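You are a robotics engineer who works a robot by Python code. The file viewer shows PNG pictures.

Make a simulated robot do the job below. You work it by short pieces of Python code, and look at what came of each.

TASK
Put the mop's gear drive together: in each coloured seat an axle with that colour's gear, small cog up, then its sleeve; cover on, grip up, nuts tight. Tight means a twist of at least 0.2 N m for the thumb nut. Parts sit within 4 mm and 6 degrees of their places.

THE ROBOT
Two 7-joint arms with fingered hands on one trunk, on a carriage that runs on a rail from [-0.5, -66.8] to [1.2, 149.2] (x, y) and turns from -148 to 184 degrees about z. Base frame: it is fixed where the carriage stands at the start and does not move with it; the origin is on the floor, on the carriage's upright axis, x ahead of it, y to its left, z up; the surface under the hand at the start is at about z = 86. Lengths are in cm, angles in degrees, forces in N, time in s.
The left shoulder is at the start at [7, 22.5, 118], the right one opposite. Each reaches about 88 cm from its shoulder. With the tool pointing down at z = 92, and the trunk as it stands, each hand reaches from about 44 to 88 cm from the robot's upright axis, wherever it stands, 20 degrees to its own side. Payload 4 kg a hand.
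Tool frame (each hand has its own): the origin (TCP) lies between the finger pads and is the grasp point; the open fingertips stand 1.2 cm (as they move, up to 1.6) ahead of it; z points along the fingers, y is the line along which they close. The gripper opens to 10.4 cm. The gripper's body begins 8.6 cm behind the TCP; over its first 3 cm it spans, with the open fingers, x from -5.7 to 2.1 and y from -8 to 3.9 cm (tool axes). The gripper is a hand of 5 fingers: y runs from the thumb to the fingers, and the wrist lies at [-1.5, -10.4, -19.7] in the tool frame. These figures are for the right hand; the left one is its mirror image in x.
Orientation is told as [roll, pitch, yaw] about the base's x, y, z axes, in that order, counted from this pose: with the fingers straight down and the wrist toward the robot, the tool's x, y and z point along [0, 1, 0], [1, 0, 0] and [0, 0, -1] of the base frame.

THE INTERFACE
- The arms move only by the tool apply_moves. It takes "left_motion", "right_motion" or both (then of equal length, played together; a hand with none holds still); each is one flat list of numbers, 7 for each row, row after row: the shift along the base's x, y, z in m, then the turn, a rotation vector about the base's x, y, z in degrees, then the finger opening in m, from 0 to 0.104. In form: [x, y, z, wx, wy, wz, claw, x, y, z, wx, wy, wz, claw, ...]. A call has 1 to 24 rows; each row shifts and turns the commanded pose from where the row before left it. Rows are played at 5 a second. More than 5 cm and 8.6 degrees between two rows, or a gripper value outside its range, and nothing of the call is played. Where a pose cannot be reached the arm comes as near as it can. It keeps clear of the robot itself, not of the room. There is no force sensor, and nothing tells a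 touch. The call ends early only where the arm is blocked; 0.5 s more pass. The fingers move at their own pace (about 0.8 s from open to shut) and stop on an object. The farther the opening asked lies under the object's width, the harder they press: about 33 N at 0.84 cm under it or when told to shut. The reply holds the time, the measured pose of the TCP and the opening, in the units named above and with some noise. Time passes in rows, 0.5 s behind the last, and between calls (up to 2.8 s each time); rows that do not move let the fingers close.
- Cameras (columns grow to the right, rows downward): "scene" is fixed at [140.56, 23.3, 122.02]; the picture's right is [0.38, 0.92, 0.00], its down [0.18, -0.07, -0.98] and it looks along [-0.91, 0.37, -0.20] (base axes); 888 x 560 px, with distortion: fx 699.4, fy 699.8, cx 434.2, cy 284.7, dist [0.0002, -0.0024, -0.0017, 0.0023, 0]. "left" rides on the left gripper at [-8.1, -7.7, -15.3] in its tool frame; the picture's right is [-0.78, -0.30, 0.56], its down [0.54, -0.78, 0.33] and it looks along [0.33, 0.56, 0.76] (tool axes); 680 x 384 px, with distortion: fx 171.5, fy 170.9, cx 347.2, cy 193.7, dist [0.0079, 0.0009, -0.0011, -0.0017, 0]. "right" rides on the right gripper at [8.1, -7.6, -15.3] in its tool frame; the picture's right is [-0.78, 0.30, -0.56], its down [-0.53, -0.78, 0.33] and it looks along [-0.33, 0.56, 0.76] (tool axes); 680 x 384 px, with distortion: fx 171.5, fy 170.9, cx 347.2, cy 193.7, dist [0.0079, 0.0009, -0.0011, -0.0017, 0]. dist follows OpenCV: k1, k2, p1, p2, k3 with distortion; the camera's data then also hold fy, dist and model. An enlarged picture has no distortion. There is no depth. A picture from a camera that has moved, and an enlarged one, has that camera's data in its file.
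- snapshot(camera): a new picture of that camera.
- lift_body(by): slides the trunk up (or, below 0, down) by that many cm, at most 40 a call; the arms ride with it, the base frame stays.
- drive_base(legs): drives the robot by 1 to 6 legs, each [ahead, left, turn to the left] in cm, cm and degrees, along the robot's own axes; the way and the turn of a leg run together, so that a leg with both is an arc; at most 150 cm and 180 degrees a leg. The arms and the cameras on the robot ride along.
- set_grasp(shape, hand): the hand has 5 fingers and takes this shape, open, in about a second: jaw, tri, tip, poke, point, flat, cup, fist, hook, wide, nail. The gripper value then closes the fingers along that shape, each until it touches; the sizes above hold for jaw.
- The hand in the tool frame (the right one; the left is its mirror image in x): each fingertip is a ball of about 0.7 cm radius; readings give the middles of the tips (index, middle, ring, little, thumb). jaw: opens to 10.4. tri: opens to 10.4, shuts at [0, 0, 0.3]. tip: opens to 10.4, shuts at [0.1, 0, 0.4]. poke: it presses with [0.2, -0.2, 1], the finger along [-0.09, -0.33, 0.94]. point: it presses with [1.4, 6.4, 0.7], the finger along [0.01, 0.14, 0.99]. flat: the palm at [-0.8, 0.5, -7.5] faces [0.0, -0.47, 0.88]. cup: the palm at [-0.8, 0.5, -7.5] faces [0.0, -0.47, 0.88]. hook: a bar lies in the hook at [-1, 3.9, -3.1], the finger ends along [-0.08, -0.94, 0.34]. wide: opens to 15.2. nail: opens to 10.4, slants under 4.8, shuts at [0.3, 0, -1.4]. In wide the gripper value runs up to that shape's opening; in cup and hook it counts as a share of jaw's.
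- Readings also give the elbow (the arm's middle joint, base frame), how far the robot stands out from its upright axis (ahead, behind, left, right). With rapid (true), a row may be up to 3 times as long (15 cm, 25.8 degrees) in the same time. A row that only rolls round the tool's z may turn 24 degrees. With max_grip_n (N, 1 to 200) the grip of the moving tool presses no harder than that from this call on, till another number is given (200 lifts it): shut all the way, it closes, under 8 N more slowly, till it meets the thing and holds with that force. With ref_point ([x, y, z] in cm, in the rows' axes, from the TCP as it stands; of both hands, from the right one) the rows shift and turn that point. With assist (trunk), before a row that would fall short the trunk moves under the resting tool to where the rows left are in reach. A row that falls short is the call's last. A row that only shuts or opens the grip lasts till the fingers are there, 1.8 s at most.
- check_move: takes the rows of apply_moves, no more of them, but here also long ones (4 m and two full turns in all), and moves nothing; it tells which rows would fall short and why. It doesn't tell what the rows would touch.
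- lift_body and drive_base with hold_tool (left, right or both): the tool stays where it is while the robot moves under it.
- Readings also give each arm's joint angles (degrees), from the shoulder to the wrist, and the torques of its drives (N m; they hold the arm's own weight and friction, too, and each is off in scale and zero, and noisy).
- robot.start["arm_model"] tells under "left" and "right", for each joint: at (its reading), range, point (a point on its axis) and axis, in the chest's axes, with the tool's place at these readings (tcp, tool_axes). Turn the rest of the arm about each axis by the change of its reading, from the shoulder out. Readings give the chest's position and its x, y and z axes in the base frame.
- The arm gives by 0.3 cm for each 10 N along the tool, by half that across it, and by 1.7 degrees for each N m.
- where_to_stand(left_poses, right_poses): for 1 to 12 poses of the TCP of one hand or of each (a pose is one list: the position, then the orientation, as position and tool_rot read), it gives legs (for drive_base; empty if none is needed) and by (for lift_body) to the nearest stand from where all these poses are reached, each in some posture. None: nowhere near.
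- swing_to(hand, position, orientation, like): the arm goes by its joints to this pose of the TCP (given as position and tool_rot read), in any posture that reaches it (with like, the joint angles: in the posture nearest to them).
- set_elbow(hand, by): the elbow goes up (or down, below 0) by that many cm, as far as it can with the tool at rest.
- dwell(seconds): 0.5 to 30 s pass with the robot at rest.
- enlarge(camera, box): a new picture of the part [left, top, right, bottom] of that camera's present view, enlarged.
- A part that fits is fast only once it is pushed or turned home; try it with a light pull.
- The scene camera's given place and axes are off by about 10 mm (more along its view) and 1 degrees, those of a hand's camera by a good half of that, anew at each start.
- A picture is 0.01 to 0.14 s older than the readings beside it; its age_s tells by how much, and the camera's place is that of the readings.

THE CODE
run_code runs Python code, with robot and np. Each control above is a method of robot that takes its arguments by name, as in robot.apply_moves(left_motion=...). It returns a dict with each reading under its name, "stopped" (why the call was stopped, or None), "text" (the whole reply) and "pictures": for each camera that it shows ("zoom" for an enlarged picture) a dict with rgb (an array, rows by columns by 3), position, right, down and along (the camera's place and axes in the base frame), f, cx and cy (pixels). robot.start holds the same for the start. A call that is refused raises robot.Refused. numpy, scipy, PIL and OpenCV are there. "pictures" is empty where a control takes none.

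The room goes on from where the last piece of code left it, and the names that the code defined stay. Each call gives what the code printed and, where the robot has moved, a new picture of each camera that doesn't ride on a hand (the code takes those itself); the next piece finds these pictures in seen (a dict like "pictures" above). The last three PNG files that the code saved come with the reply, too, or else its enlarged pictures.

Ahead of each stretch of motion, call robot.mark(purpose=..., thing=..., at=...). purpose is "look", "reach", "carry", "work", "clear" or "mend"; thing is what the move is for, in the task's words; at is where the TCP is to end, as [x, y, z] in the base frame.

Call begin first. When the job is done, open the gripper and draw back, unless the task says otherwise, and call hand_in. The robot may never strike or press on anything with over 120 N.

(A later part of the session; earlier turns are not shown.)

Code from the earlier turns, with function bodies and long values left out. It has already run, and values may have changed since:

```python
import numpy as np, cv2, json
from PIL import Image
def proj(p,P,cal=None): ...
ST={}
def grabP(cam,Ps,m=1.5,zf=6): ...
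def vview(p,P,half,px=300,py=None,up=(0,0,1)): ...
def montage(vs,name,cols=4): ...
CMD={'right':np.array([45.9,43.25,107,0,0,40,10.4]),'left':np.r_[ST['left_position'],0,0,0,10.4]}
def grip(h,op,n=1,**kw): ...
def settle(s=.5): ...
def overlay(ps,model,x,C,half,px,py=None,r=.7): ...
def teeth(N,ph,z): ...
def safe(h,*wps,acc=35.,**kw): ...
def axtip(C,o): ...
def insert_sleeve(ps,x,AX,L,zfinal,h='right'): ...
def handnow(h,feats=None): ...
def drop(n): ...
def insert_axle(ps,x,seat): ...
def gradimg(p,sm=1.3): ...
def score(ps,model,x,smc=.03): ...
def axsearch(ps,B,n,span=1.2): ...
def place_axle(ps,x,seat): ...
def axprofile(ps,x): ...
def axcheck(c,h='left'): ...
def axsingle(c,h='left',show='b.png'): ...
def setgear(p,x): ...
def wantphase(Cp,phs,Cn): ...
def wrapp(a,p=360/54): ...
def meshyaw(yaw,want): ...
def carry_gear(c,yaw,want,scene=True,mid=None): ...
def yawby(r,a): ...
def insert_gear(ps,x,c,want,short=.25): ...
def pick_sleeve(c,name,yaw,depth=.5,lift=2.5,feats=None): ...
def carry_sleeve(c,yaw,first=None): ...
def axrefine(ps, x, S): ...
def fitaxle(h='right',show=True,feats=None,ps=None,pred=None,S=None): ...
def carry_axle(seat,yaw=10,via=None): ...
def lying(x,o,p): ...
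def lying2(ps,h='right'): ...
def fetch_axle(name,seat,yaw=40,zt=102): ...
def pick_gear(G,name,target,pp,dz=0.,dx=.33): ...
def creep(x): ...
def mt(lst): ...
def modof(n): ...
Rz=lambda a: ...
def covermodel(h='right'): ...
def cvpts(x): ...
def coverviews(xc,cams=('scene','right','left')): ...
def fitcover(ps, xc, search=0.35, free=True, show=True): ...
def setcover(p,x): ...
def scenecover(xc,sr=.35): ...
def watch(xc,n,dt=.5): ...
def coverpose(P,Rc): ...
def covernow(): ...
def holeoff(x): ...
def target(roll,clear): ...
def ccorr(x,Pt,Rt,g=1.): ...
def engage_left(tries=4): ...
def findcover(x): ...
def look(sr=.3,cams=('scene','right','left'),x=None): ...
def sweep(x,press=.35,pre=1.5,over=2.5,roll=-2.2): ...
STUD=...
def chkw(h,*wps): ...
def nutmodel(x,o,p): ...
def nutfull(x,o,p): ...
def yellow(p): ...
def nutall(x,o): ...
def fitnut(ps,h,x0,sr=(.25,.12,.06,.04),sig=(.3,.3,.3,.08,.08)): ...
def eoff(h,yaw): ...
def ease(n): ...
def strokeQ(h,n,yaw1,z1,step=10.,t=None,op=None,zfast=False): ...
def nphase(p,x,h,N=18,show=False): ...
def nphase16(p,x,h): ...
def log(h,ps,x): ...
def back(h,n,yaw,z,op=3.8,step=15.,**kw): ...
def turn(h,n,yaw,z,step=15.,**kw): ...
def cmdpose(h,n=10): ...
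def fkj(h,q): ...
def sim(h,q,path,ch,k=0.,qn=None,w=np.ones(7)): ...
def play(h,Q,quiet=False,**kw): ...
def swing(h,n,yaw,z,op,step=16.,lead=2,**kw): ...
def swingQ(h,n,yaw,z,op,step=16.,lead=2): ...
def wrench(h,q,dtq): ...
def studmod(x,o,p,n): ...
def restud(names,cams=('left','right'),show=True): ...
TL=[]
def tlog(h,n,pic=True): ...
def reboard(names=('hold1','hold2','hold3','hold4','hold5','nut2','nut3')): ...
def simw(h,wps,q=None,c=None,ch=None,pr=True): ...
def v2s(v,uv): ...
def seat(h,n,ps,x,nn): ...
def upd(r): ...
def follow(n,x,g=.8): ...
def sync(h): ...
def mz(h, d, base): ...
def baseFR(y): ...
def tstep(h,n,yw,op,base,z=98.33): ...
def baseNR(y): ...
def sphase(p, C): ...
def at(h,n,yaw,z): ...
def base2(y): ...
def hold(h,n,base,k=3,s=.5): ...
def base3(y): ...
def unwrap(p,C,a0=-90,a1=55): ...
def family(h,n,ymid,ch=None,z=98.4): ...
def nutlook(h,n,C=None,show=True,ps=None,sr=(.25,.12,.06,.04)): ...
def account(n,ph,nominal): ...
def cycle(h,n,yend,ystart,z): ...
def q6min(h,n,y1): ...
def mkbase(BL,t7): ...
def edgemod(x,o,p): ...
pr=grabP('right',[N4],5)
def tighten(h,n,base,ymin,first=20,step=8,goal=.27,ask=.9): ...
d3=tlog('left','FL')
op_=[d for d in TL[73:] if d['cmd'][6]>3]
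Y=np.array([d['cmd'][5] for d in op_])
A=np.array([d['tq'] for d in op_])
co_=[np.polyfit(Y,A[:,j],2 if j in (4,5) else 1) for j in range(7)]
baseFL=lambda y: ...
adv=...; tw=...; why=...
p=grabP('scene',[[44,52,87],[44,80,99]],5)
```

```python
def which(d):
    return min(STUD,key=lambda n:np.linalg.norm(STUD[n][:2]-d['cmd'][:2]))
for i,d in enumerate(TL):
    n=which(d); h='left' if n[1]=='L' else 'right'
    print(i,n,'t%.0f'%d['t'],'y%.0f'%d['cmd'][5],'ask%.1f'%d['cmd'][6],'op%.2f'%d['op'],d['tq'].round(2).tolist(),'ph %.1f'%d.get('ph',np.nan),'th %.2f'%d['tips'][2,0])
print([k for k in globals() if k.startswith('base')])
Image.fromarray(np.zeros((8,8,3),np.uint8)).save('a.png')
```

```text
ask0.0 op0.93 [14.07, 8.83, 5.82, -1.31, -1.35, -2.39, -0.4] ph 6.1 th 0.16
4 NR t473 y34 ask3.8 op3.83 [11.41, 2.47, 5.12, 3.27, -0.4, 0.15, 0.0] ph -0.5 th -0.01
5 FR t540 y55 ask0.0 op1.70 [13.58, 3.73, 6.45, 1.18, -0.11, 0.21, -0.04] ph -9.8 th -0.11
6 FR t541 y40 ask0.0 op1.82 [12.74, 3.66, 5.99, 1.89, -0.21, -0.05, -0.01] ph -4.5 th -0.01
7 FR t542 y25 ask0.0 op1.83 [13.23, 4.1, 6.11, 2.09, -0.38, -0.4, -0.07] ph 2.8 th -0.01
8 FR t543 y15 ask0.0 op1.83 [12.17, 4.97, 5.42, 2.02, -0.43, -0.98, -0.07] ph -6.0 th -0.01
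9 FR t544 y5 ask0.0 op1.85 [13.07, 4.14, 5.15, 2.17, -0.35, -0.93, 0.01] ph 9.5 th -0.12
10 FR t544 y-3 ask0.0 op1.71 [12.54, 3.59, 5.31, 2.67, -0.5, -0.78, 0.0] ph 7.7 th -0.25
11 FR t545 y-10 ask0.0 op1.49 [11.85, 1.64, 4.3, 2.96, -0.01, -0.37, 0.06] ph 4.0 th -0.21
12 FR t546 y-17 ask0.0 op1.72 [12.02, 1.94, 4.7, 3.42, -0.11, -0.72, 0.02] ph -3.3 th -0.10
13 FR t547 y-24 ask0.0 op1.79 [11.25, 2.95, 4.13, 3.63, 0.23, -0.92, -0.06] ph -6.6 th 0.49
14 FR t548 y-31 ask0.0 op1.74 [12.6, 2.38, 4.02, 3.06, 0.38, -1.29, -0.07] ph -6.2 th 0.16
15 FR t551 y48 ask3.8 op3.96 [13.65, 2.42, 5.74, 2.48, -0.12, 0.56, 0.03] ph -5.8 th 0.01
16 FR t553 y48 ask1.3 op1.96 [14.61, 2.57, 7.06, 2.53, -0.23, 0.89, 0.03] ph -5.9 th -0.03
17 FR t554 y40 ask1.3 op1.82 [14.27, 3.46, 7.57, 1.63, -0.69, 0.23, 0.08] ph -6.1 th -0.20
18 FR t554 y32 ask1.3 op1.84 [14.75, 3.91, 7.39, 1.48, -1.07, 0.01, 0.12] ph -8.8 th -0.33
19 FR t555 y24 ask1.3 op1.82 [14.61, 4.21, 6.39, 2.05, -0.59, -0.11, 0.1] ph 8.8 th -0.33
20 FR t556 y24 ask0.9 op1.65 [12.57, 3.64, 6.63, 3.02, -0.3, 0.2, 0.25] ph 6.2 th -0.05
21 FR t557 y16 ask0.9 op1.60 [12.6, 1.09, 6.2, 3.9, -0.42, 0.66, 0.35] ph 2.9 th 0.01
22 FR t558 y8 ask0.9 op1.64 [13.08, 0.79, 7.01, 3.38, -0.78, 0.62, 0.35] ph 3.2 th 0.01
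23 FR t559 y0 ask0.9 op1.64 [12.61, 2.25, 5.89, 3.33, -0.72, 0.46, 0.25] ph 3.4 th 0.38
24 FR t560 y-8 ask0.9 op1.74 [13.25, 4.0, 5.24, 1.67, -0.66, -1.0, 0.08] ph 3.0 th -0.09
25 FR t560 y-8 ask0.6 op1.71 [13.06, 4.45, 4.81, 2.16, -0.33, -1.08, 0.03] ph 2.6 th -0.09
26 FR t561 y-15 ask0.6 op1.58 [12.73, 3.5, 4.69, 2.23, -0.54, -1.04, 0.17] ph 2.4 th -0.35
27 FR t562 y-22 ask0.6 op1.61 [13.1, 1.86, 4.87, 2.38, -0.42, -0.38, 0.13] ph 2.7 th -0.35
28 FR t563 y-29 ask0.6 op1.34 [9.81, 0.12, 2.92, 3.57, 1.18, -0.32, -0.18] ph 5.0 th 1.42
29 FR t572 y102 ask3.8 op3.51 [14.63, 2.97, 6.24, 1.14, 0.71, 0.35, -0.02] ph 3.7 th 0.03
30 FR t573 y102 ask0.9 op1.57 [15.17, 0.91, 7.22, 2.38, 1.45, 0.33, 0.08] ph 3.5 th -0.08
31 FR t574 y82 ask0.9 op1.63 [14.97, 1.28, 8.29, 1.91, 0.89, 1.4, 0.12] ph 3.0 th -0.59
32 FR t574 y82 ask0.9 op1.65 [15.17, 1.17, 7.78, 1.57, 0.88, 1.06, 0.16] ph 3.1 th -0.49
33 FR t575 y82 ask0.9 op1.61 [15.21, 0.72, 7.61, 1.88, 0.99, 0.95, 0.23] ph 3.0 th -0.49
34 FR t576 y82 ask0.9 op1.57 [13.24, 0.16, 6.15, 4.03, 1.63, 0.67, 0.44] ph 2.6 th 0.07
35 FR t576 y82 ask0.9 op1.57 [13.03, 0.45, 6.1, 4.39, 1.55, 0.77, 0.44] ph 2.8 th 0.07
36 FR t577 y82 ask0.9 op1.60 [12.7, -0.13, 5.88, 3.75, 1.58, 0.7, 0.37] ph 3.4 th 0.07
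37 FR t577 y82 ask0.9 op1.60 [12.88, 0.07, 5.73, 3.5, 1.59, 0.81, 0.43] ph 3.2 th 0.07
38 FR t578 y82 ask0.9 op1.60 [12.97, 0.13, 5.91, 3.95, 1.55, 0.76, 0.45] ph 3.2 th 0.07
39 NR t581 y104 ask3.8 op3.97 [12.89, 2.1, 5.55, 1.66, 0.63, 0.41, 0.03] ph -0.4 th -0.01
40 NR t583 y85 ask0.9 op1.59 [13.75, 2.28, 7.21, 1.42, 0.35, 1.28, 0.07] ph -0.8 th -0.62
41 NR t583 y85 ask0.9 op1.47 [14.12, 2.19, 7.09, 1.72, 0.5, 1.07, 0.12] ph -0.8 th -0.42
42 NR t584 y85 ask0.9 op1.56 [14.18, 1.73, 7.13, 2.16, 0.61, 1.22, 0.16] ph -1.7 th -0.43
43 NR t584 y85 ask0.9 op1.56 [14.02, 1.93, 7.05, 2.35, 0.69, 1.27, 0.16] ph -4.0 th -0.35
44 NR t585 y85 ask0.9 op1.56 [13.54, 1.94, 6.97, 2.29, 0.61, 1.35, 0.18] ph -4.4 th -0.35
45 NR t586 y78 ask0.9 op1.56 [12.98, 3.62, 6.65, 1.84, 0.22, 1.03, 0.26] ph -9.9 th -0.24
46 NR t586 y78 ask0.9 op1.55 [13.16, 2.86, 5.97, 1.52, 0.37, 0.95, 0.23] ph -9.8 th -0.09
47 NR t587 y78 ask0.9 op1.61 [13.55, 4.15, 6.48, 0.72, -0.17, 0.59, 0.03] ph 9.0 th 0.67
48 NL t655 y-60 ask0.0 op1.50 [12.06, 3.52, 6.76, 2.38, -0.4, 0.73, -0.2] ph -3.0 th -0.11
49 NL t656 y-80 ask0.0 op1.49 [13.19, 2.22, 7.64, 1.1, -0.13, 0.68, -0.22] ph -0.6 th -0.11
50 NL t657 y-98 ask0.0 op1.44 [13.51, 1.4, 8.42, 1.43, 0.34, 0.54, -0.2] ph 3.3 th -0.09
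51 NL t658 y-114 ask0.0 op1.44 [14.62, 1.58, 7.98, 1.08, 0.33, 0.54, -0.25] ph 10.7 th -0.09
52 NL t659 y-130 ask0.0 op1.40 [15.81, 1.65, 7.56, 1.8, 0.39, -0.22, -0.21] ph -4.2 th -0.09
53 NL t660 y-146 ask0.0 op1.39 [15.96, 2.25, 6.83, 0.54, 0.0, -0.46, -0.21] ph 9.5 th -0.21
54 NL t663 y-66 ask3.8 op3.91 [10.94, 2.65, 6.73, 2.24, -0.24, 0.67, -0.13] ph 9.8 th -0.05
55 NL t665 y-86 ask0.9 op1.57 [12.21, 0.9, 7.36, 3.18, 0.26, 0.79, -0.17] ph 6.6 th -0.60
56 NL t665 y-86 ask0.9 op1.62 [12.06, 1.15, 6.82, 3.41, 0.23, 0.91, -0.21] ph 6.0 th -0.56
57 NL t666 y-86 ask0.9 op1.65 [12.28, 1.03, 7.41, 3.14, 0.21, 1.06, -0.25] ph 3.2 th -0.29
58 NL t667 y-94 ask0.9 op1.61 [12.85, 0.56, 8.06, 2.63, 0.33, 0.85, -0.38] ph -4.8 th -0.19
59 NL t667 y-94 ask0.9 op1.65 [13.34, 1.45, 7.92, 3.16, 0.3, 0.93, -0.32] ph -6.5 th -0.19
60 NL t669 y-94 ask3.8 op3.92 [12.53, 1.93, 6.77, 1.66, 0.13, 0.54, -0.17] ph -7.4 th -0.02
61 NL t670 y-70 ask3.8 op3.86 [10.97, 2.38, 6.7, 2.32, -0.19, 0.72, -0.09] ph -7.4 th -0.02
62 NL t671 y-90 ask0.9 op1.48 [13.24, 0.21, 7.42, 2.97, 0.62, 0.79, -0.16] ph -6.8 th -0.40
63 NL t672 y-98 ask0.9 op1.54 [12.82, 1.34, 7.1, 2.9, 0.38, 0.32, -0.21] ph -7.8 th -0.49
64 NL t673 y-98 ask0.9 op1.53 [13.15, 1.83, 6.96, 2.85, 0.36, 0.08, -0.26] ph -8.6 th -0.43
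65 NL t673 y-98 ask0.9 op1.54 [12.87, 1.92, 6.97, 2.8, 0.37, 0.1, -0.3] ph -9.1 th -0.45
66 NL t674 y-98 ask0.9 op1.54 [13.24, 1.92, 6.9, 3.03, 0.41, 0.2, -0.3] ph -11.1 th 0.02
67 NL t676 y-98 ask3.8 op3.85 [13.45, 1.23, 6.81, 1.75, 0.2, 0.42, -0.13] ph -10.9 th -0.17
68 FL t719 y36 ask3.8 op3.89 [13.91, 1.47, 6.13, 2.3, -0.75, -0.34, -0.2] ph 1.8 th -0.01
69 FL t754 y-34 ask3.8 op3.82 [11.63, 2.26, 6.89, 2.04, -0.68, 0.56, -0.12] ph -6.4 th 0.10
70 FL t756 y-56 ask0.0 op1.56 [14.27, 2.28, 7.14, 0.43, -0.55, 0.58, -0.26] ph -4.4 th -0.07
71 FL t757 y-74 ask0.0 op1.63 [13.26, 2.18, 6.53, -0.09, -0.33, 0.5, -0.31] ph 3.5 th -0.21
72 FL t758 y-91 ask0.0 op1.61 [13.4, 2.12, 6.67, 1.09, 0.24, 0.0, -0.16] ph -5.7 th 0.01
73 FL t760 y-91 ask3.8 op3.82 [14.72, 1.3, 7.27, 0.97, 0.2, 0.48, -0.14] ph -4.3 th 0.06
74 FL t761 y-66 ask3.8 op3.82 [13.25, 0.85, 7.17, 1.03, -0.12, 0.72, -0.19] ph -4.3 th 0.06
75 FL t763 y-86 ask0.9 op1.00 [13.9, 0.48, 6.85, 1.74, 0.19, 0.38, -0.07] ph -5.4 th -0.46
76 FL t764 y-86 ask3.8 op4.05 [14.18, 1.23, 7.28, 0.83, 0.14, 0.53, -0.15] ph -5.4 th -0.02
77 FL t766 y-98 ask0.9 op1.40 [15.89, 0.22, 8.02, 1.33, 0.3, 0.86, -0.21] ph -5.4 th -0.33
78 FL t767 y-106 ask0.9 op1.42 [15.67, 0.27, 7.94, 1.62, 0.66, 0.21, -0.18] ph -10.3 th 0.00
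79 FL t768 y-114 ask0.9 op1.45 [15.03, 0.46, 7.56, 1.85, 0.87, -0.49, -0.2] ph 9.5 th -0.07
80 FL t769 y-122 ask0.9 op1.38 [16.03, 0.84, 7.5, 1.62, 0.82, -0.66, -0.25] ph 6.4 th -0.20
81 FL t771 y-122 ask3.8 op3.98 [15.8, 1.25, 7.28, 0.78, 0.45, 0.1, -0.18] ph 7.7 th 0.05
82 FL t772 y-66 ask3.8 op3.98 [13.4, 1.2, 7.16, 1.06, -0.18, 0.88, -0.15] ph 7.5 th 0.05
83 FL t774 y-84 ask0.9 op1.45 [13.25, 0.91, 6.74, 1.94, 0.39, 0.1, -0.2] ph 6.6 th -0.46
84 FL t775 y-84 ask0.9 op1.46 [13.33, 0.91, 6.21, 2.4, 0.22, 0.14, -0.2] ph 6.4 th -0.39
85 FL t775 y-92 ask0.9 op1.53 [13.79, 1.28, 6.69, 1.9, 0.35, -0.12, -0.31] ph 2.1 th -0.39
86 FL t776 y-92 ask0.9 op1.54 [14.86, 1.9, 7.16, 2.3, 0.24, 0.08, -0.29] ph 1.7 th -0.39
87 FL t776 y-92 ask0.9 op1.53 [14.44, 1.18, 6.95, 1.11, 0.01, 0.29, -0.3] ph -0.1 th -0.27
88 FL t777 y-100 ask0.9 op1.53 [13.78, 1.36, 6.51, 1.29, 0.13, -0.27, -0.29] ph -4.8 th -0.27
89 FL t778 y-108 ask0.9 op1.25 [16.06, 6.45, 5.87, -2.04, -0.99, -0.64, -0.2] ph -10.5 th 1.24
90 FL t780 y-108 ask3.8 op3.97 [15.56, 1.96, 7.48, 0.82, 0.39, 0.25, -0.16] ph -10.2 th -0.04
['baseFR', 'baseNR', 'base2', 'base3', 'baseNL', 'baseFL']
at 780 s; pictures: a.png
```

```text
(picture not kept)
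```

```python
def est(h,idx,bidx):
    Y=np.array([TL[i]['cmd'][5] for i in bidx]); A=np.array([TL[i]['tq'] for i in bidx])
    co=[np.polyfit(Y,A[:,j],1) for j in range(7)]
    b=lambda y: np.r_[[np.polyval(c,y) for c in co[:6]],A[:,6].mean()]
    for i in idx:
        d=TL[i]; w,ft=mz(h,d,b(d['cmd'][5])); p,Rm,J,el=fkj(h,d['q'])
        print(i,'y%.0f'%d['cmd'][5],'ph %.1f'%d['ph'],'twist %.2f'%-w[5],'F',ft.round(1),'tilt',w[3:5].round(2),'d7 %.2f'%(d['tq'][6]-b(0)[6]),'err %.1f'%((d['rot'][2]-d['cmd'][5]+180)%360-180))
print('NL'); est('left',range(55,68),[54,60,61,67])
print('FL'); est('left',range(77,91),[73,74,76,81,82,90])
print('NR')
for i in range(39,48):
    d=TL[i]; w,ft=mz('right',d,base3(d['cmd'][5])); print(i,'ph %.1f'%d['ph'],'twist %.2f'%-w[5],ft.round(1))
print('FR')
for i in range(15,29):
    d=TL[i]; w,ft=mz('right',d,baseFR(d['cmd'][5])); print(i,'ph %.1f'%d['ph'],'twist %.2f'%-w[5],ft.round(1))
for i in range(29,39):
    d=TL[i]; w,ft=mz('right',d,base2(d['cmd'][5])); print(i,'ph %.1f'%d['ph'],'twist %.2f'%-w[5],ft.round(1))
Image.fromarray(np.zeros((8,8,3),np.uint8)).save('a.png')
```

```text
NL
55 y-86 ph 6.6 twist 0.15 F [-0.9  2.1 -1.3] tilt [ 0. -0.] d7 -0.04 err 0.2
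56 y-86 ph 6.0 twist 0.18 F [-1.   2.7 -0.2] tilt [-0.01 -0.01] d7 -0.08 err 0.2
57 y-86 ph 3.2 twist 0.20 F [-0.2  2.9 -0.7] tilt [-0.01 -0.01] d7 -0.12 err 0.2
58 y-94 ph -4.8 twist 0.33 F [ 0.7  2.3 -1.5] tilt [-0.  0.] d7 -0.25 err 0.2
59 y-94 ph -6.5 twist 0.26 F [ 0.2  1.8 -2.7] tilt [-0.01 -0.01] d7 -0.19 err 0.3
60 y-94 ph -7.4 twist 0.03 F [ 0.2 -0.   0.4] tilt [-0.01 -0.  ] d7 -0.04 err -0.1
61 y-70 ph -7.4 twist -0.04 F [-0.2  0.3  0.2] tilt [ 0. -0.] d7 0.04 err -0.2
62 y-90 ph -6.8 twist 0.13 F [-0.8  2.6 -1.7] tilt [-0.    0.01] d7 -0.03 err -0.1
63 y-98 ph -7.8 twist 0.19 F [-1.3  0.7 -1.8] tilt [-0.   -0.01] d7 -0.08 err 0.4
64 y-98 ph -8.6 twist 0.26 F [-1.9 -0.7 -2.8] tilt [-0.   -0.01] d7 -0.13 err 0.5
65 y-98 ph -9.1 twist 0.30 F [-1.7 -0.6 -2.5] tilt [-0.01 -0.01] d7 -0.17 err 0.5
66 y-98 ph -11.1 twist 0.31 F [-1.7 -0.2 -2.6] tilt [-0.01 -0.01] d7 -0.17 err 0.7
67 y-98 ph -10.9 twist 0.02 F [-0.1  0.  -0.3] tilt [0. 0.] d7 0.00 err 0.1
FL
77 y-98 ph -5.4 twist 0.04 F [ 1.4  2.1 -0.2] tilt [ 0.01 -0.  ] d7 -0.05 err -0.1
78 y-106 ph -10.3 twist 0.09 F [-0.4  1.6 -1.6] tilt [0.01 0.  ] d7 -0.02 err 0.4
79 y-114 ph 9.5 twist 0.20 F [-2.2  1.4 -2. ] tilt [0.   0.01] d7 -0.04 err 0.3
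80 y-122 ph 6.4 twist 0.26 F [-2.2  0.9 -2.5] tilt [0.01 0.01] d7 -0.09 err 0.5
81 y-122 ph 7.7 twist 0.02 F [0.2 0.3 0.6] tilt [0. 0.] d7 -0.02 err 0.2
82 y-66 ph 7.5 twist -0.02 F [0.1 0.2 0.1] tilt [-0. -0.] d7 0.01 err 0.3
83 y-84 ph 6.6 twist 0.15 F [-2.4 -0.1 -0.4] tilt [-0.  0.] d7 -0.04 err 0.1
84 y-84 ph 6.4 twist 0.16 F [-2.6  0.2  0.5] tilt [-0.   -0.01] d7 -0.04 err 0.2
85 y-92 ph 2.1 twist 0.28 F [-2.3 -0.4 -0.6] tilt [-0. -0.] d7 -0.15 err 0.2
86 y-92 ph 1.7 twist 0.26 F [-2.1 -0.8 -2.4] tilt [-0.   -0.01] d7 -0.13 err 0.4
87 y-92 ph -0.1 twist 0.18 F [-0.2 -0.2  0.5] tilt [ 0. -0.] d7 -0.14 err 0.4
88 y-100 ph -4.8 twist 0.24 F [-1.9 -0.7  0.6] tilt [0. 0.] d7 -0.13 err 0.5
89 y-108 ph -10.5 twist -0.00 F [-2.1 -9.9 -1.1] tilt [-0. -0.] d7 -0.04 err 0.3
90 y-108 ph -10.2 twist -0.00 F [-0.2 -0.5 -0.8] tilt [-0. -0.] d7 0.00 err 0.0
NR
39 ph -0.4 twist 0.01 [-0.6  0.7  0.1]
40 ph -0.8 twist 0.12 [-2.6  1.4 -3. ]
41 ph -0.8 twist 0.14 [-1.7  0.4 -4.3]
42 ph -1.7 twist 0.15 [-1.2  1.3 -4.5]
43 ph -4.0 twist 0.14 [-0.9  1.3 -4.7]
44 ph -4.4 twist 0.18 [-1.1  1.9 -3.7]
45 ph -9.9 twist 0.33 [-1.7 -0.3 -3.7]
46 ph -9.8 twist 0.30 [-1.7  0.6 -1.7]
47 ph 9.0 twist 0.17 [-3.6 -1.9 -2.8]
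FR
15 ph -5.8 twist 0.03 [-1.2  1.6 -0.3]
16 ph -5.9 twist 0.01 [-1.7  2.3 -2.7]
17 ph -6.1 twist 0.16 [-3.6  3.  -2.4]
18 ph -8.8 twist 0.21 [-4.   4.2 -1.9]
19 ph 8.8 twist 0.16 [-3.1  2.6 -1.7]
20 ph 6.2 twist 0.27 [-1.1  1.6 -2. ]
21 ph 2.9 twist 0.23 [ 2.3  3.1 -0.5]
22 ph 3.2 twist 0.20 [ 2.6  4.8 -0.5]
23 ph 3.4 twist 0.12 [1.9 3.9 0.9]
24 ph 3.0 twist 0.16 [-3.2  4.2  0.8]
25 ph 2.6 twist 0.15 [-4.1  2.5  0.2]
26 ph 2.4 twist 0.26 [-2.8  3.1  0.5]
27 ph 2.7 twist 0.09 [0.1 3.4 1.4]
28 ph 5.0 twist -0.08 [-1.8 -2.7  3.3]
29 ph 3.7 twist -0.01 [-0.9  0.3 -0.2]
30 ph 3.5 twist -0.03 [ 0.4  2.8 -3.1]
31 ph 3.0 twist 0.12 [-1.7  3.2 -3.6]
32 ph 3.1 twist 0.16 [-1.3  2.2 -3.3]
33 ph 3.0 twist 0.20 [-0.5  2.2 -3.5]
34 ph 2.6 twist 0.25 [ 3.9  3.2 -2.7]
35 ph 2.8 twist 0.24 [ 4.   3.4 -2.7]
36 ph 3.4 twist 0.19 [ 3.4  3.9 -1.1]
37 ph 3.2 twist 0.29 [ 3.1  4.1 -0.6]
38 ph 3.2 twist 0.28 [ 3.6  3.8 -1.6]
at 780 s; pictures: a.png
```

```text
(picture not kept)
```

```python
x,y=CMD['left'][:2]
robot.mark(purpose='clear',thing='thumb nut (far left)',at=[45,93,108])
r=safe('left',([x,y,102.5],None,3.8,8,1.0),([45,93,108],[0,0,-95],7,18))
p=grabP('scene',[[44,52,87],[44,80,99]],5); Image.fromarray(vview(p,np.array([44,65,94.]),18,1400,850)['rgb']).save('a.png')
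```

```text
left t 782.2 10 rows p [44.99, 93.08, 108.0] err [-0.01  0.08  0.  ] rot [0.0, -0.1, -95.0] open 6.90 q [91, 72, -106, 102, 125, -63, -78] cz 136.1
at 782 s; pictures: scene, a.png
```

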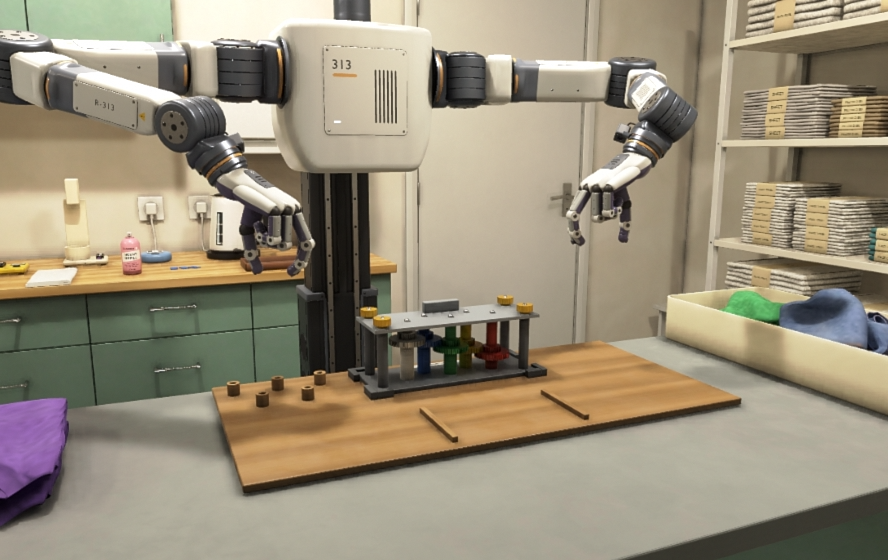

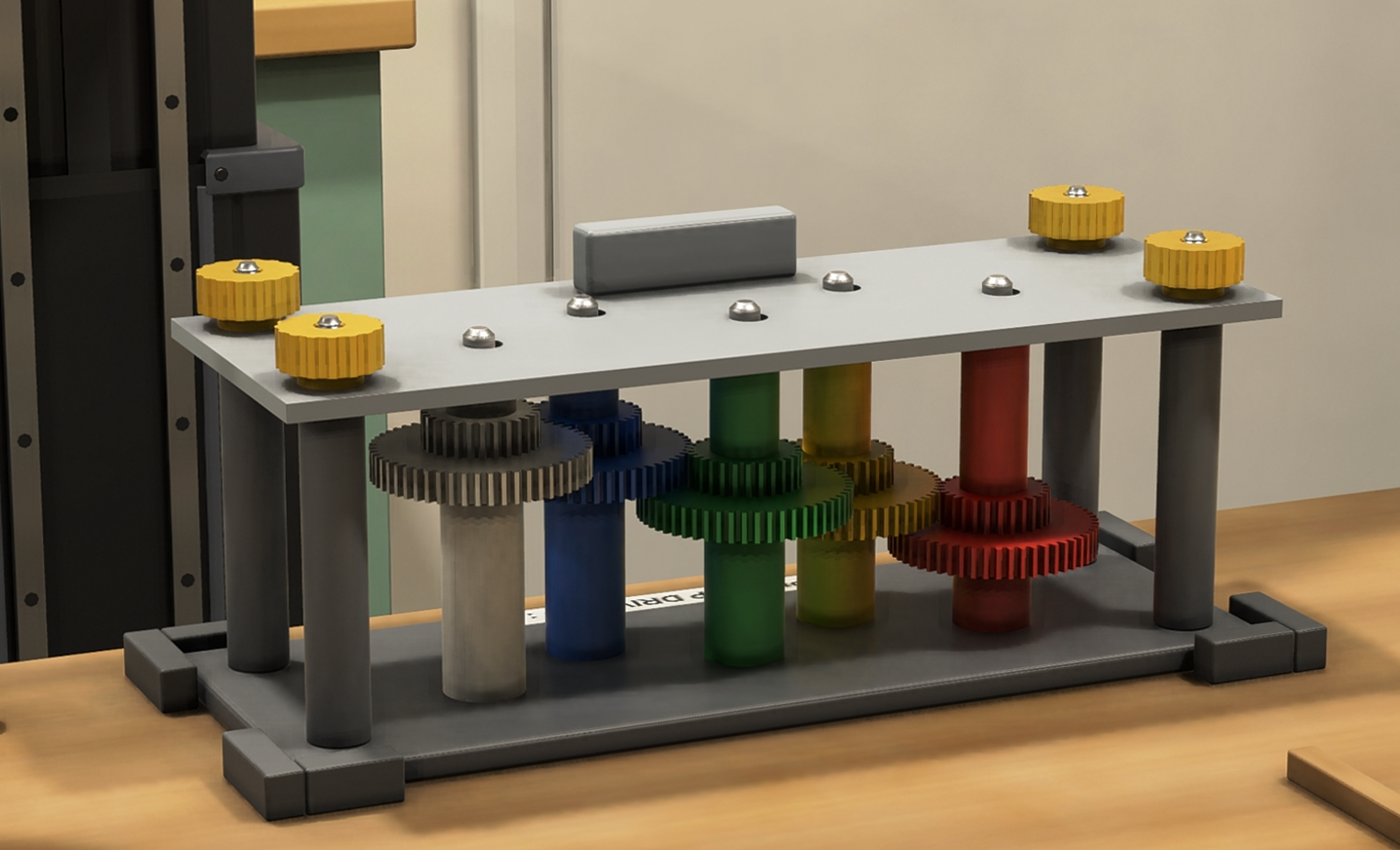

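```python
import io,contextlib
vs=[]
for n in ['NR','FR','NL','FL']:
    C=np.r_[STUD[n][:2],98.39]
    h='left' if n[1]=='L' else 'right'
    try:
        with contextlib.redirect_stdout(io.StringIO()): ps,x,nn=nutlook(h,n,C=C,show=False)
        print(n,x.round(3),[ (p['cam'],np.round(nphase(p,x,h,16)[0],1)) for p in ps[1:]])
    except Exception as e: print(n,'err',repr(e)[:200])
    p=grabP('scene',[C-2,C+2],6); vs.append(vview(p,C-[0,0,.6],2.8,450,380))
montage(vs,'a.png')
for c in ['left','right']:
    p=grabP(c,[[38,52,87],[50,80,99],[38,80,87],[50,52,99]],3)
    Image.fromarray(vview(p,np.array([44,66,94.]),17,1000,760)['rgb']).save(c+'.png')
```

```text
NR [40.729 54.018 98.397  0.004 -0.002] [('right', np.float64(-5.2))]
FR [47.124 54.006 98.388  0.002 -0.   ] [('right', np.float64(6.2))]
NL [40.857 77.597 98.398 -0.005 -0.001] [('left', np.float64(-8.8)), ('right', np.float64(-9.0))]
FL [47.249 77.557 98.401 -0.005 -0.002] [('left', np.float64(-11.2)), ('right', np.float64(-10.0))]
at 782 s; pictures: a.png, left.png, right.png
```

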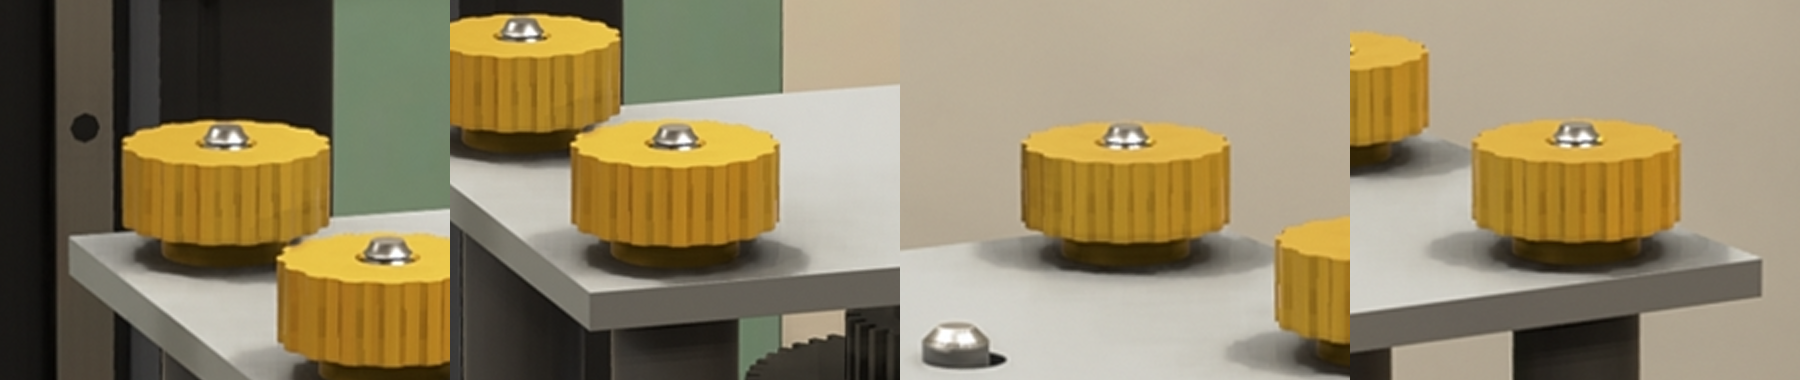

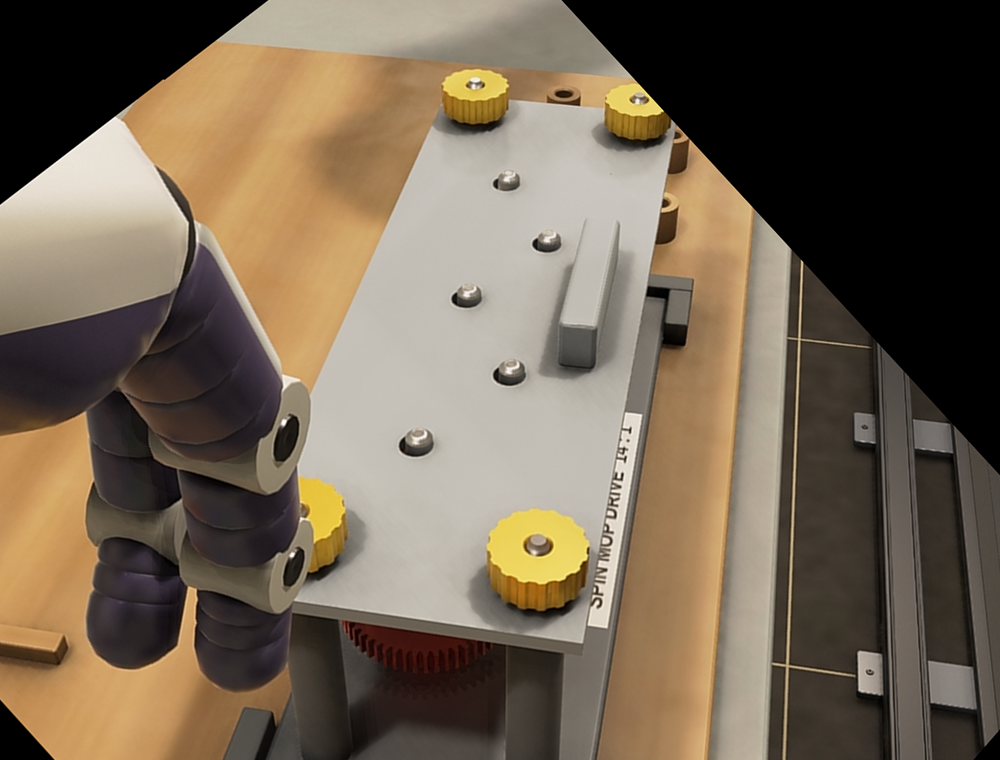

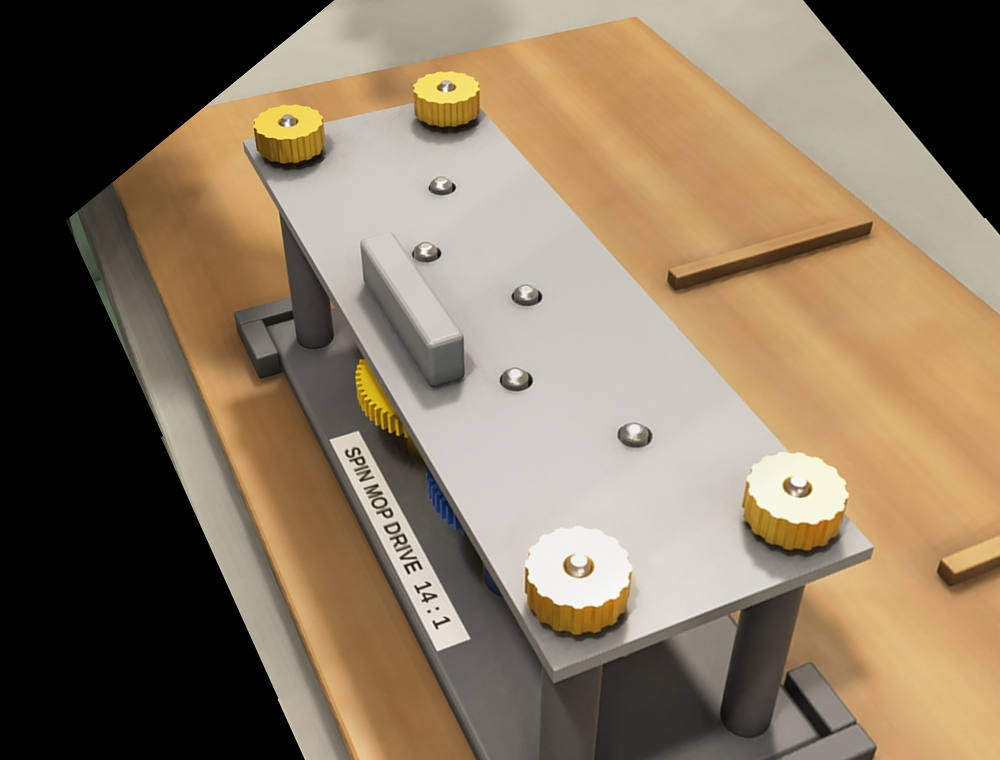

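```python
def ph_of(d,h):
    out=[]
    for p in d['ps']:
        try: out.append((p['cam'],np.round(nphase(p,d['x'],h,16)[:2],2).tolist()))
        except Exception as e: out.append((p['cam'],'err'))
    return out
for i in [28,29,38,39,46,47,60,61,66,67,73,74,81,82,90]:
    d=TL[i]; n=which(d); print(i,n,'t%.0f'%d['t'],ph_of(d,'left' if n[1]=='L' else 'right'))
NOW={}
for n in ['NR','FR','NL','FL']:
    h='left' if n[1]=='L' else 'right'
    with contextlib.redirect_stdout(io.StringIO()): ps,x,nn=nutlook(h,n,C=np.r_[STUD[n][:2],98.39],show=False)
    NOW[n]=dict(ps=ps,x=x); print(n,ph_of(NOW[n],h))
vs=[]
for n,i in [('NL',67),('FL',90)]:
    for d in (TL[i],NOW[n]):
        for p in d['ps']:
            if p['cam']=='right': vs.append(vview(p,d['x'][:3]-[0,0,.4],2.0,420,420))
montage(vs,'a.png')
```

```text
28 FR t563 [('scene', [-7.86, 14.72]), ('right', [5.03, 0.01])]
29 FR t572 [('scene', [3.1, 0.03]), ('right', [3.74, 0.03])]
38 FR t578 [('scene', [0.73, 0.02]), ('right', [3.2, 0.03])]
39 NR t581 [('scene', [-0.07, 0.03]), ('right', [-0.4, 0.04])]
46 NR t586 [('scene', [-9.24, 0.03]), ('right', [-9.75, 0.03])]
47 NR t587 [('scene', [-9.35, 0.03]), ('right', [9.01, 0.04])]
60 NL t669 [('scene', [-7.35, 0.02]), ('left', [-7.42, 0.04]), ('right', [0.0, 0.0])]
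61 NL t670 [('scene', [-6.58, 0.02]), ('left', [-7.42, 0.04]), ('right', [-6.77, 0.03])]
66 NL t674 [('scene', [10.17, 0.01]), ('left', [-11.14, 0.04]), ('right', [6.55, 4.04])]
67 NL t676 [('scene', [-10.85, 0.02]), ('left', [-10.86, 0.03]), ('right', [1.93, 0.11])]
73 FL t760 [('scene', [-3.52, 0.02]), ('left', [-4.29, 0.04]), ('right', [-3.95, 0.01])]
74 FL t761 [('scene', [-3.94, 0.02]), ('left', [-4.28, 0.03]), ('right', [-4.9, 0.03])]
81 FL t771 [('scene', [7.36, 0.03]), ('left', [7.71, 0.03]), ('right', [5.03, 0.01])]
82 FL t772 [('scene', [10.78, 0.01]), ('left', [7.54, 0.03]), ('right', [7.2, 0.03])]
90 FL t780 [('scene', [-10.07, 0.02]), ('left', [-10.2, 0.03]), ('right', [8.5, 0.1])]
NR [('scene', [-5.14, 0.03]), ('right', [-5.22, 0.04])]
FR [('scene', [6.33, 0.03]), ('right', [6.09, 0.04])]
NL [('scene', [-8.58, 0.02]), ('left', [-8.64, 0.03]), ('right', [-9.03, 0.03])]
FL [('scene', [-10.27, 0.02]), ('left', [-10.87, 0.02]), ('right', [-10.06, 0.04])]
at 782 s; pictures: a.png
```

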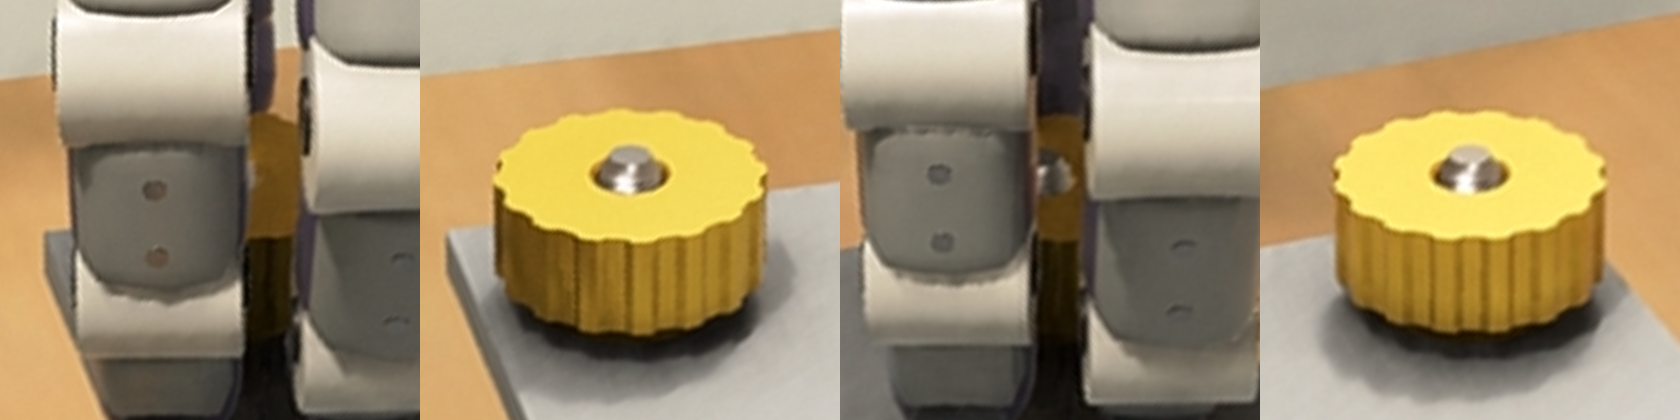

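```python
import linecache
ks=[k for k in linecache.cache if k.startswith('<')]
print(len(ks),ks[-5:])
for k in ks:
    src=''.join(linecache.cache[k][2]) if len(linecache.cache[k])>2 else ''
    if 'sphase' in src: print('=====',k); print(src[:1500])
Image.fromarray(np.zeros((8,8,3),np.uint8)).save('a.png')
```

```text
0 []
at 782 s; pictures: a.png
```

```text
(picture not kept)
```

```python
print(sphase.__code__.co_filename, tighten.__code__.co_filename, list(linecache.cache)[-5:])
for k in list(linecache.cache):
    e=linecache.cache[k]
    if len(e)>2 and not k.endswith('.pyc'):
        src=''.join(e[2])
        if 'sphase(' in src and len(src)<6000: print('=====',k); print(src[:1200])
def pics(o,name,depth=0):
    if isinstance(o,dict):
        if 'rgb' in o and 'st' in o and 'cam' in o: yield name,o
        elif depth<2:
            for k,v in list(o.items()): yield from pics(v,name+'.'+str(k),depth+1)
    elif isinstance(o,(list,tuple)) and depth<2 and len(o)<60:
        for i,v in enumerate(o): yield from pics(v,name+'[%d]'%i,depth+1)
allp=[]
for k,v in list(globals().items()):
    if k in('TL','allp','__builtins__'): continue
    allp+=list(pics(v,k))
for i,d in enumerate(TL):
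    for j,p in enumerate(d.get('ps',[])): allp.append(('TL%d.%d'%(i,j),p))
for n in ['FR','NR']:
    C=np.r_[STUD[n][:2],98.39]; L=[]
    for name,p in allp:
        t=p['st'].get('time_s',0)
        if t<577: continue
        try: u=proj(p,np.array([C]))[0]
        except Exception: continue
        H,W=p['rgb'].shape[:2]
        if 25<u[0]<W-25 and 25<u[1]<H-25: L.append((t,name,p['cam']))
    print(n,sorted(L))
Image.fromarray(np.zeros((8,8,3),np.uint8)).save('a.png')
```

```text
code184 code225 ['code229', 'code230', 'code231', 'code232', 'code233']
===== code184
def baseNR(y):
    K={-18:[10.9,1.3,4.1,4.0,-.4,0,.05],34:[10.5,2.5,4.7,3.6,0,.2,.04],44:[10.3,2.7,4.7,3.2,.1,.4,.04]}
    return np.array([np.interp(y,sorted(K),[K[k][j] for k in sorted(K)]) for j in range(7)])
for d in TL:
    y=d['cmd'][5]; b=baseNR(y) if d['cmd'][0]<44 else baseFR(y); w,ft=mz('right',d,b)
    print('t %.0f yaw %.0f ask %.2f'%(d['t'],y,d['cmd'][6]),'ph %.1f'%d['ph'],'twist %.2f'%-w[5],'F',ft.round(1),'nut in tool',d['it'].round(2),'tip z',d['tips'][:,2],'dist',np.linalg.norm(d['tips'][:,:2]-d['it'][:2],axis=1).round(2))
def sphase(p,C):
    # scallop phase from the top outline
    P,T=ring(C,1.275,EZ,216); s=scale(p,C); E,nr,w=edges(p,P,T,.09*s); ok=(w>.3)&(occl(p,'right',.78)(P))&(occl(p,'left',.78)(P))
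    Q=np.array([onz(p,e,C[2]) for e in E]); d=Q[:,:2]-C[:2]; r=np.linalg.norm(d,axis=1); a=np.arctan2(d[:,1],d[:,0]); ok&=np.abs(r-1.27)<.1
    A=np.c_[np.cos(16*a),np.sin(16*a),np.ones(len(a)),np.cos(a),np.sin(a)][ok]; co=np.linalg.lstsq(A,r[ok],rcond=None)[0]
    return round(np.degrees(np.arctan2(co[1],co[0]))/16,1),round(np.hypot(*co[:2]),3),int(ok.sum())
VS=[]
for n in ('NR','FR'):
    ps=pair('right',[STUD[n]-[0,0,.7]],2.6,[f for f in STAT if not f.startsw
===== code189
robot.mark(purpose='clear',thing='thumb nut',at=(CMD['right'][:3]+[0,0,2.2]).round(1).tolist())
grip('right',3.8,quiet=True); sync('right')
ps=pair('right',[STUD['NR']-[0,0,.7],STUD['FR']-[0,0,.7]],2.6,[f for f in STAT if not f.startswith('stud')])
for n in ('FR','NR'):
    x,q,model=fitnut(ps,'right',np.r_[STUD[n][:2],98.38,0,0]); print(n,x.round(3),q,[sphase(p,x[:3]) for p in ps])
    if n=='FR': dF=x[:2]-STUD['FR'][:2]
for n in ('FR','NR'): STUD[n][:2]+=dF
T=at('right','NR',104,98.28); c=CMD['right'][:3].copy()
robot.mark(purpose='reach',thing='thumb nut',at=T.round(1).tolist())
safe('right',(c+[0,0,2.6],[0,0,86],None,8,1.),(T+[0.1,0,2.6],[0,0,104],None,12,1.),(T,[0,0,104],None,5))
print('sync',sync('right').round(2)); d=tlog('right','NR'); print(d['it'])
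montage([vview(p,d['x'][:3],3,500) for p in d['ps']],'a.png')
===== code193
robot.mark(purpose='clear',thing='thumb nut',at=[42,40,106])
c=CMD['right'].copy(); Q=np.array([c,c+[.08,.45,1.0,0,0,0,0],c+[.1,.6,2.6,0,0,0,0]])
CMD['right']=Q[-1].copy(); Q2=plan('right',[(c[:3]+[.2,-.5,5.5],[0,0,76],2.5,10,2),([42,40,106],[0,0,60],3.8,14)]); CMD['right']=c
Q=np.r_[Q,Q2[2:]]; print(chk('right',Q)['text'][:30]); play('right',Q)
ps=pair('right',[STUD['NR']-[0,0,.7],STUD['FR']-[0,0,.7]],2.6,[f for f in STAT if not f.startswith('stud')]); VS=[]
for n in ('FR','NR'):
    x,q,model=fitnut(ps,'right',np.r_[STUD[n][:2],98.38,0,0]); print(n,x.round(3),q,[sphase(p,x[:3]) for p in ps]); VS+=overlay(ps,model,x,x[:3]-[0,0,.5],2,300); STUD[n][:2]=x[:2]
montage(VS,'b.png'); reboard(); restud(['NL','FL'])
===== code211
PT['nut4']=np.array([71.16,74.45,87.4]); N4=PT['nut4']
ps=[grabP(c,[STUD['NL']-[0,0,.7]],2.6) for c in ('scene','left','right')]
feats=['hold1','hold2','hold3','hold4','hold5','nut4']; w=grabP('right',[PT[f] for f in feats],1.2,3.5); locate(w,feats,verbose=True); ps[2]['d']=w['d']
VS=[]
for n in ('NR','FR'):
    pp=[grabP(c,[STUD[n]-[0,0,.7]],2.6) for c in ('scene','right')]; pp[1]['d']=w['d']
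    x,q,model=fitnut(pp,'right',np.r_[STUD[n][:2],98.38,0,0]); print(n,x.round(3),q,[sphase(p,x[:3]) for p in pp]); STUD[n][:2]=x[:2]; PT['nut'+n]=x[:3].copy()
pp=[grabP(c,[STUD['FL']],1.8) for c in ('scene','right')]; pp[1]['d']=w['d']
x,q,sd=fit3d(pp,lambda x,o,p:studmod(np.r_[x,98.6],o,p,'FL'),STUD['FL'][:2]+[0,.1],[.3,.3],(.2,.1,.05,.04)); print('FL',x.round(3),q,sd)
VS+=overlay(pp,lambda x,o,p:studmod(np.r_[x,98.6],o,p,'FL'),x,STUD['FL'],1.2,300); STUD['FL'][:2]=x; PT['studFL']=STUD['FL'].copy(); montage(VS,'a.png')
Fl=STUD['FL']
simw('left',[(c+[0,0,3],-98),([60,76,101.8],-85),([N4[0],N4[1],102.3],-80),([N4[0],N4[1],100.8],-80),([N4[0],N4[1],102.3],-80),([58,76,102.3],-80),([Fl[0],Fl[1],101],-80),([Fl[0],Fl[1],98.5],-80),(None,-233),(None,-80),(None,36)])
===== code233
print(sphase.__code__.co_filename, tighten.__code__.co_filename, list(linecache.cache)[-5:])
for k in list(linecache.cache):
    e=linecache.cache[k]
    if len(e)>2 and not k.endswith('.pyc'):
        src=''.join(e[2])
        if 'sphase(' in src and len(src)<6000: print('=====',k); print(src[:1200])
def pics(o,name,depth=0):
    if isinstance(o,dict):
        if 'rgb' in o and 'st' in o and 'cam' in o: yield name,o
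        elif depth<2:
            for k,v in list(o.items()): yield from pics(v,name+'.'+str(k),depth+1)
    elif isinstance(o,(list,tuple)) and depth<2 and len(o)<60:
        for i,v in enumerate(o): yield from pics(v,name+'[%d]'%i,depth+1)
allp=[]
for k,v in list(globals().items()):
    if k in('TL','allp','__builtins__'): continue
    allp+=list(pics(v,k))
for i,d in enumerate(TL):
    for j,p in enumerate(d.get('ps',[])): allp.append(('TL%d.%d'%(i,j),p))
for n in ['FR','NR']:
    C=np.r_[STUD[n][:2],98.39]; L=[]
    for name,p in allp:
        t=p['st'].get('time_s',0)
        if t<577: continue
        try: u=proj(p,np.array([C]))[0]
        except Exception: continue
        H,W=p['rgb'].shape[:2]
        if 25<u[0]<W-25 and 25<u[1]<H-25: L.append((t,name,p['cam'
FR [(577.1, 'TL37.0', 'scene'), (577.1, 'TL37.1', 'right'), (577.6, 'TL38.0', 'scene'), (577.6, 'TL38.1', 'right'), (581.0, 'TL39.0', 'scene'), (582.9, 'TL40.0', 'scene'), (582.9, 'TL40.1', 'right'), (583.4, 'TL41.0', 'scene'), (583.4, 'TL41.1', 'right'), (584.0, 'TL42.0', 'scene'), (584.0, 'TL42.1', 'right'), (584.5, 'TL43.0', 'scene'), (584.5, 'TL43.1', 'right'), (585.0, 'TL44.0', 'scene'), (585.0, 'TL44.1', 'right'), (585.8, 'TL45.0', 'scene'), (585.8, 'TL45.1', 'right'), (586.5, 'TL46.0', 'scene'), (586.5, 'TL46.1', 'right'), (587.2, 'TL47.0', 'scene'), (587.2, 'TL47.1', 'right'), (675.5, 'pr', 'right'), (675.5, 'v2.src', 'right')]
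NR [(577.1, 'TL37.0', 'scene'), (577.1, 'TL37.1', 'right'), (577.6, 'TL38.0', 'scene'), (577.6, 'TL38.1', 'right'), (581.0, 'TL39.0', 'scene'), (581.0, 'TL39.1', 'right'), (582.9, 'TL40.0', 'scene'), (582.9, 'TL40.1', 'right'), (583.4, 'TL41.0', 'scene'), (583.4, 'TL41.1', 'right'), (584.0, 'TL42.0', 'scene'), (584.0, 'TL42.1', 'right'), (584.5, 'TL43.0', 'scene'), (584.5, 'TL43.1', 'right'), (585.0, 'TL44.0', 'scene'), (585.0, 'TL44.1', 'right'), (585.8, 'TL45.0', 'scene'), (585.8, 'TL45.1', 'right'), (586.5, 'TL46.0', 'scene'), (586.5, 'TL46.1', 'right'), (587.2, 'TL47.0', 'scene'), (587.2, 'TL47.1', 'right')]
at 782 s; pictures: a.png
```

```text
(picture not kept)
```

```python
C=NOW['FR']['x'][:3]
for i in range(39,48):
    ps=TL[i]['ps']
    try:
        x,q,model=fitnut([ps[0]],'right',np.r_[C,0,0],(.25,.12,.06,.04),(.1,.1,.03,.01,.01))
        print(i,TL[i]['t'],x[:3].round(2),sphase(ps[0],x[:3]))
    except Exception as e: print(i,repr(e)[:100])
x,q,model=fitnut([pr],'right',np.r_[C,0,0],(.25,.12,.06,.04),(.2,.2,.02,.01,.01)); print('pr',x.round(2),q,sphase(pr,x[:3]),pr['f'])
montage(overlay([pr],model,x,x[:3],2,400)+[vview(NOW['FR']['ps'][1],C,2,400,400)],'a.png')
```

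```text
39 581.0 [47.14 53.94 98.4 ] (np.float64(3.0), np.float64(0.019), 183)
40 582.9 [47.17 53.98 98.37] (np.float64(3.1), np.float64(0.026), 208)
41 583.4 [47.13 53.98 98.37] (np.float64(3.3), np.float64(0.028), 203)
42 584.0 [47.14 53.98 98.37] (np.float64(2.9), np.float64(0.026), 205)
43 584.5 [47.16 53.97 98.38] (np.float64(3.0), np.float64(0.023), 204)
44 585.0 [47.16 53.97 98.38] (np.float64(3.0), np.float64(0.024), 204)
45 585.8 [47.12 53.99 98.36] (np.float64(2.6), np.float64(0.024), 207)
46 586.5 [47.13 53.98 98.37] (np.float64(2.5), np.float64(0.025), 203)
47 587.2 [47.17 53.91 98.35] (np.float64(3.1), np.float64(0.026), 203)
pr [47.   54.05 98.36 -0.01 -0.  ] 0.6410256624221802 (np.float64(3.9), np.float64(0.037), 216) 1031.5
at 782 s; pictures: a.png
```

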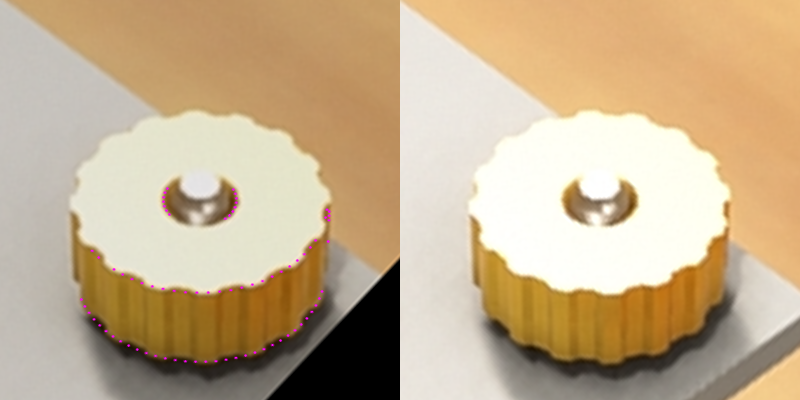

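```python
for n in STUD: STUD[n][:2]=NOW[n]['x'][:2]
T=at('left','NL',-68,98.28); print(T)
simw('left',[(T+[0.4,1.2,3.2],-70),(T,-68),(None,-120)])
T=at('right','FR',104,98.28); T2=at('right','NR',104,98.28); print(T,T2,ST['right_joint angles'])
simw('right',[(T+[0,-1,3.2],100),(T,104),(None,60),(T+[0,0,2.6],70),(T2+[0,0,2.6],104),(T2,104),(None,60)])
Image.fromarray(np.zeros((8,8,3),np.uint8)).save('a.png')
```

```text
[40.823 77.663 98.28 ]
[ 41.2  78.9 101.5 -70. ] [88, 62, -117, 123, 79, -30, -10] margin 21 (j4) min|q6| 30 elbow [ 25. 115. 134.]
[ 40.8  77.7  98.3 -68. ] [82, 59, -117, 121, 67, -27, 1] margin 21 (j4) min|q6| 27 elbow [ 26. 114. 133.]
[  40.8   77.7   98.3 -120. ] [81, 49, -111, 104, 118, -53, -83] margin 23 (j4) min|q6| 26 elbow [ 31. 110. 132.]
[47.137 53.895 98.28 ] [40.739 53.908 98.28 ] [81.8, 77.2, -101.7, 125.4, 86.6, -38.7, -15.6]
[ 47.1  52.9 101.5 100. ] [77, 45, -98, 100, 109, -50, -58] margin 19 (j4) min|q6| 39 elbow [ 32.  18. 130.]
[ 47.1  53.9  98.3 104. ] [74, 41, -98, 95, 110, -50, -64] margin 44 (j4) min|q6| 50 elbow [ 33.  20. 128.]
[47.1 53.9 98.3 60. ] [74, 47, -104, 112, 60, -35, 16] margin 32 (j4) min|q6| 32 elbow [ 31.  17. 129.]
[ 47.1  53.9 100.9  70. ] [81, 47, -106, 111, 78, -34, -5] margin 32 (j4) min|q6| 34 elbow [ 31.  17. 132.]
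[ 40.7  53.9 100.9 104. ] [79, 47, -104, 111, 104, -45, -52] margin 33 (j4) min|q6| 34 elbow [ 32.  17. 131.]
[ 40.7  53.9  98.3 104. ] [76, 46, -105, 109, 103, -43, -54] margin 33 (j4) min|q6| 43 elbow [ 32.  17. 130.]
[40.7 53.9 98.3 60. ] [68, 52, -102, 124, 46, -40, 26] margin 20 (j4) min|q6| 32 elbow [ 28.  15. 127.]
at 782 s; pictures: a.png
```

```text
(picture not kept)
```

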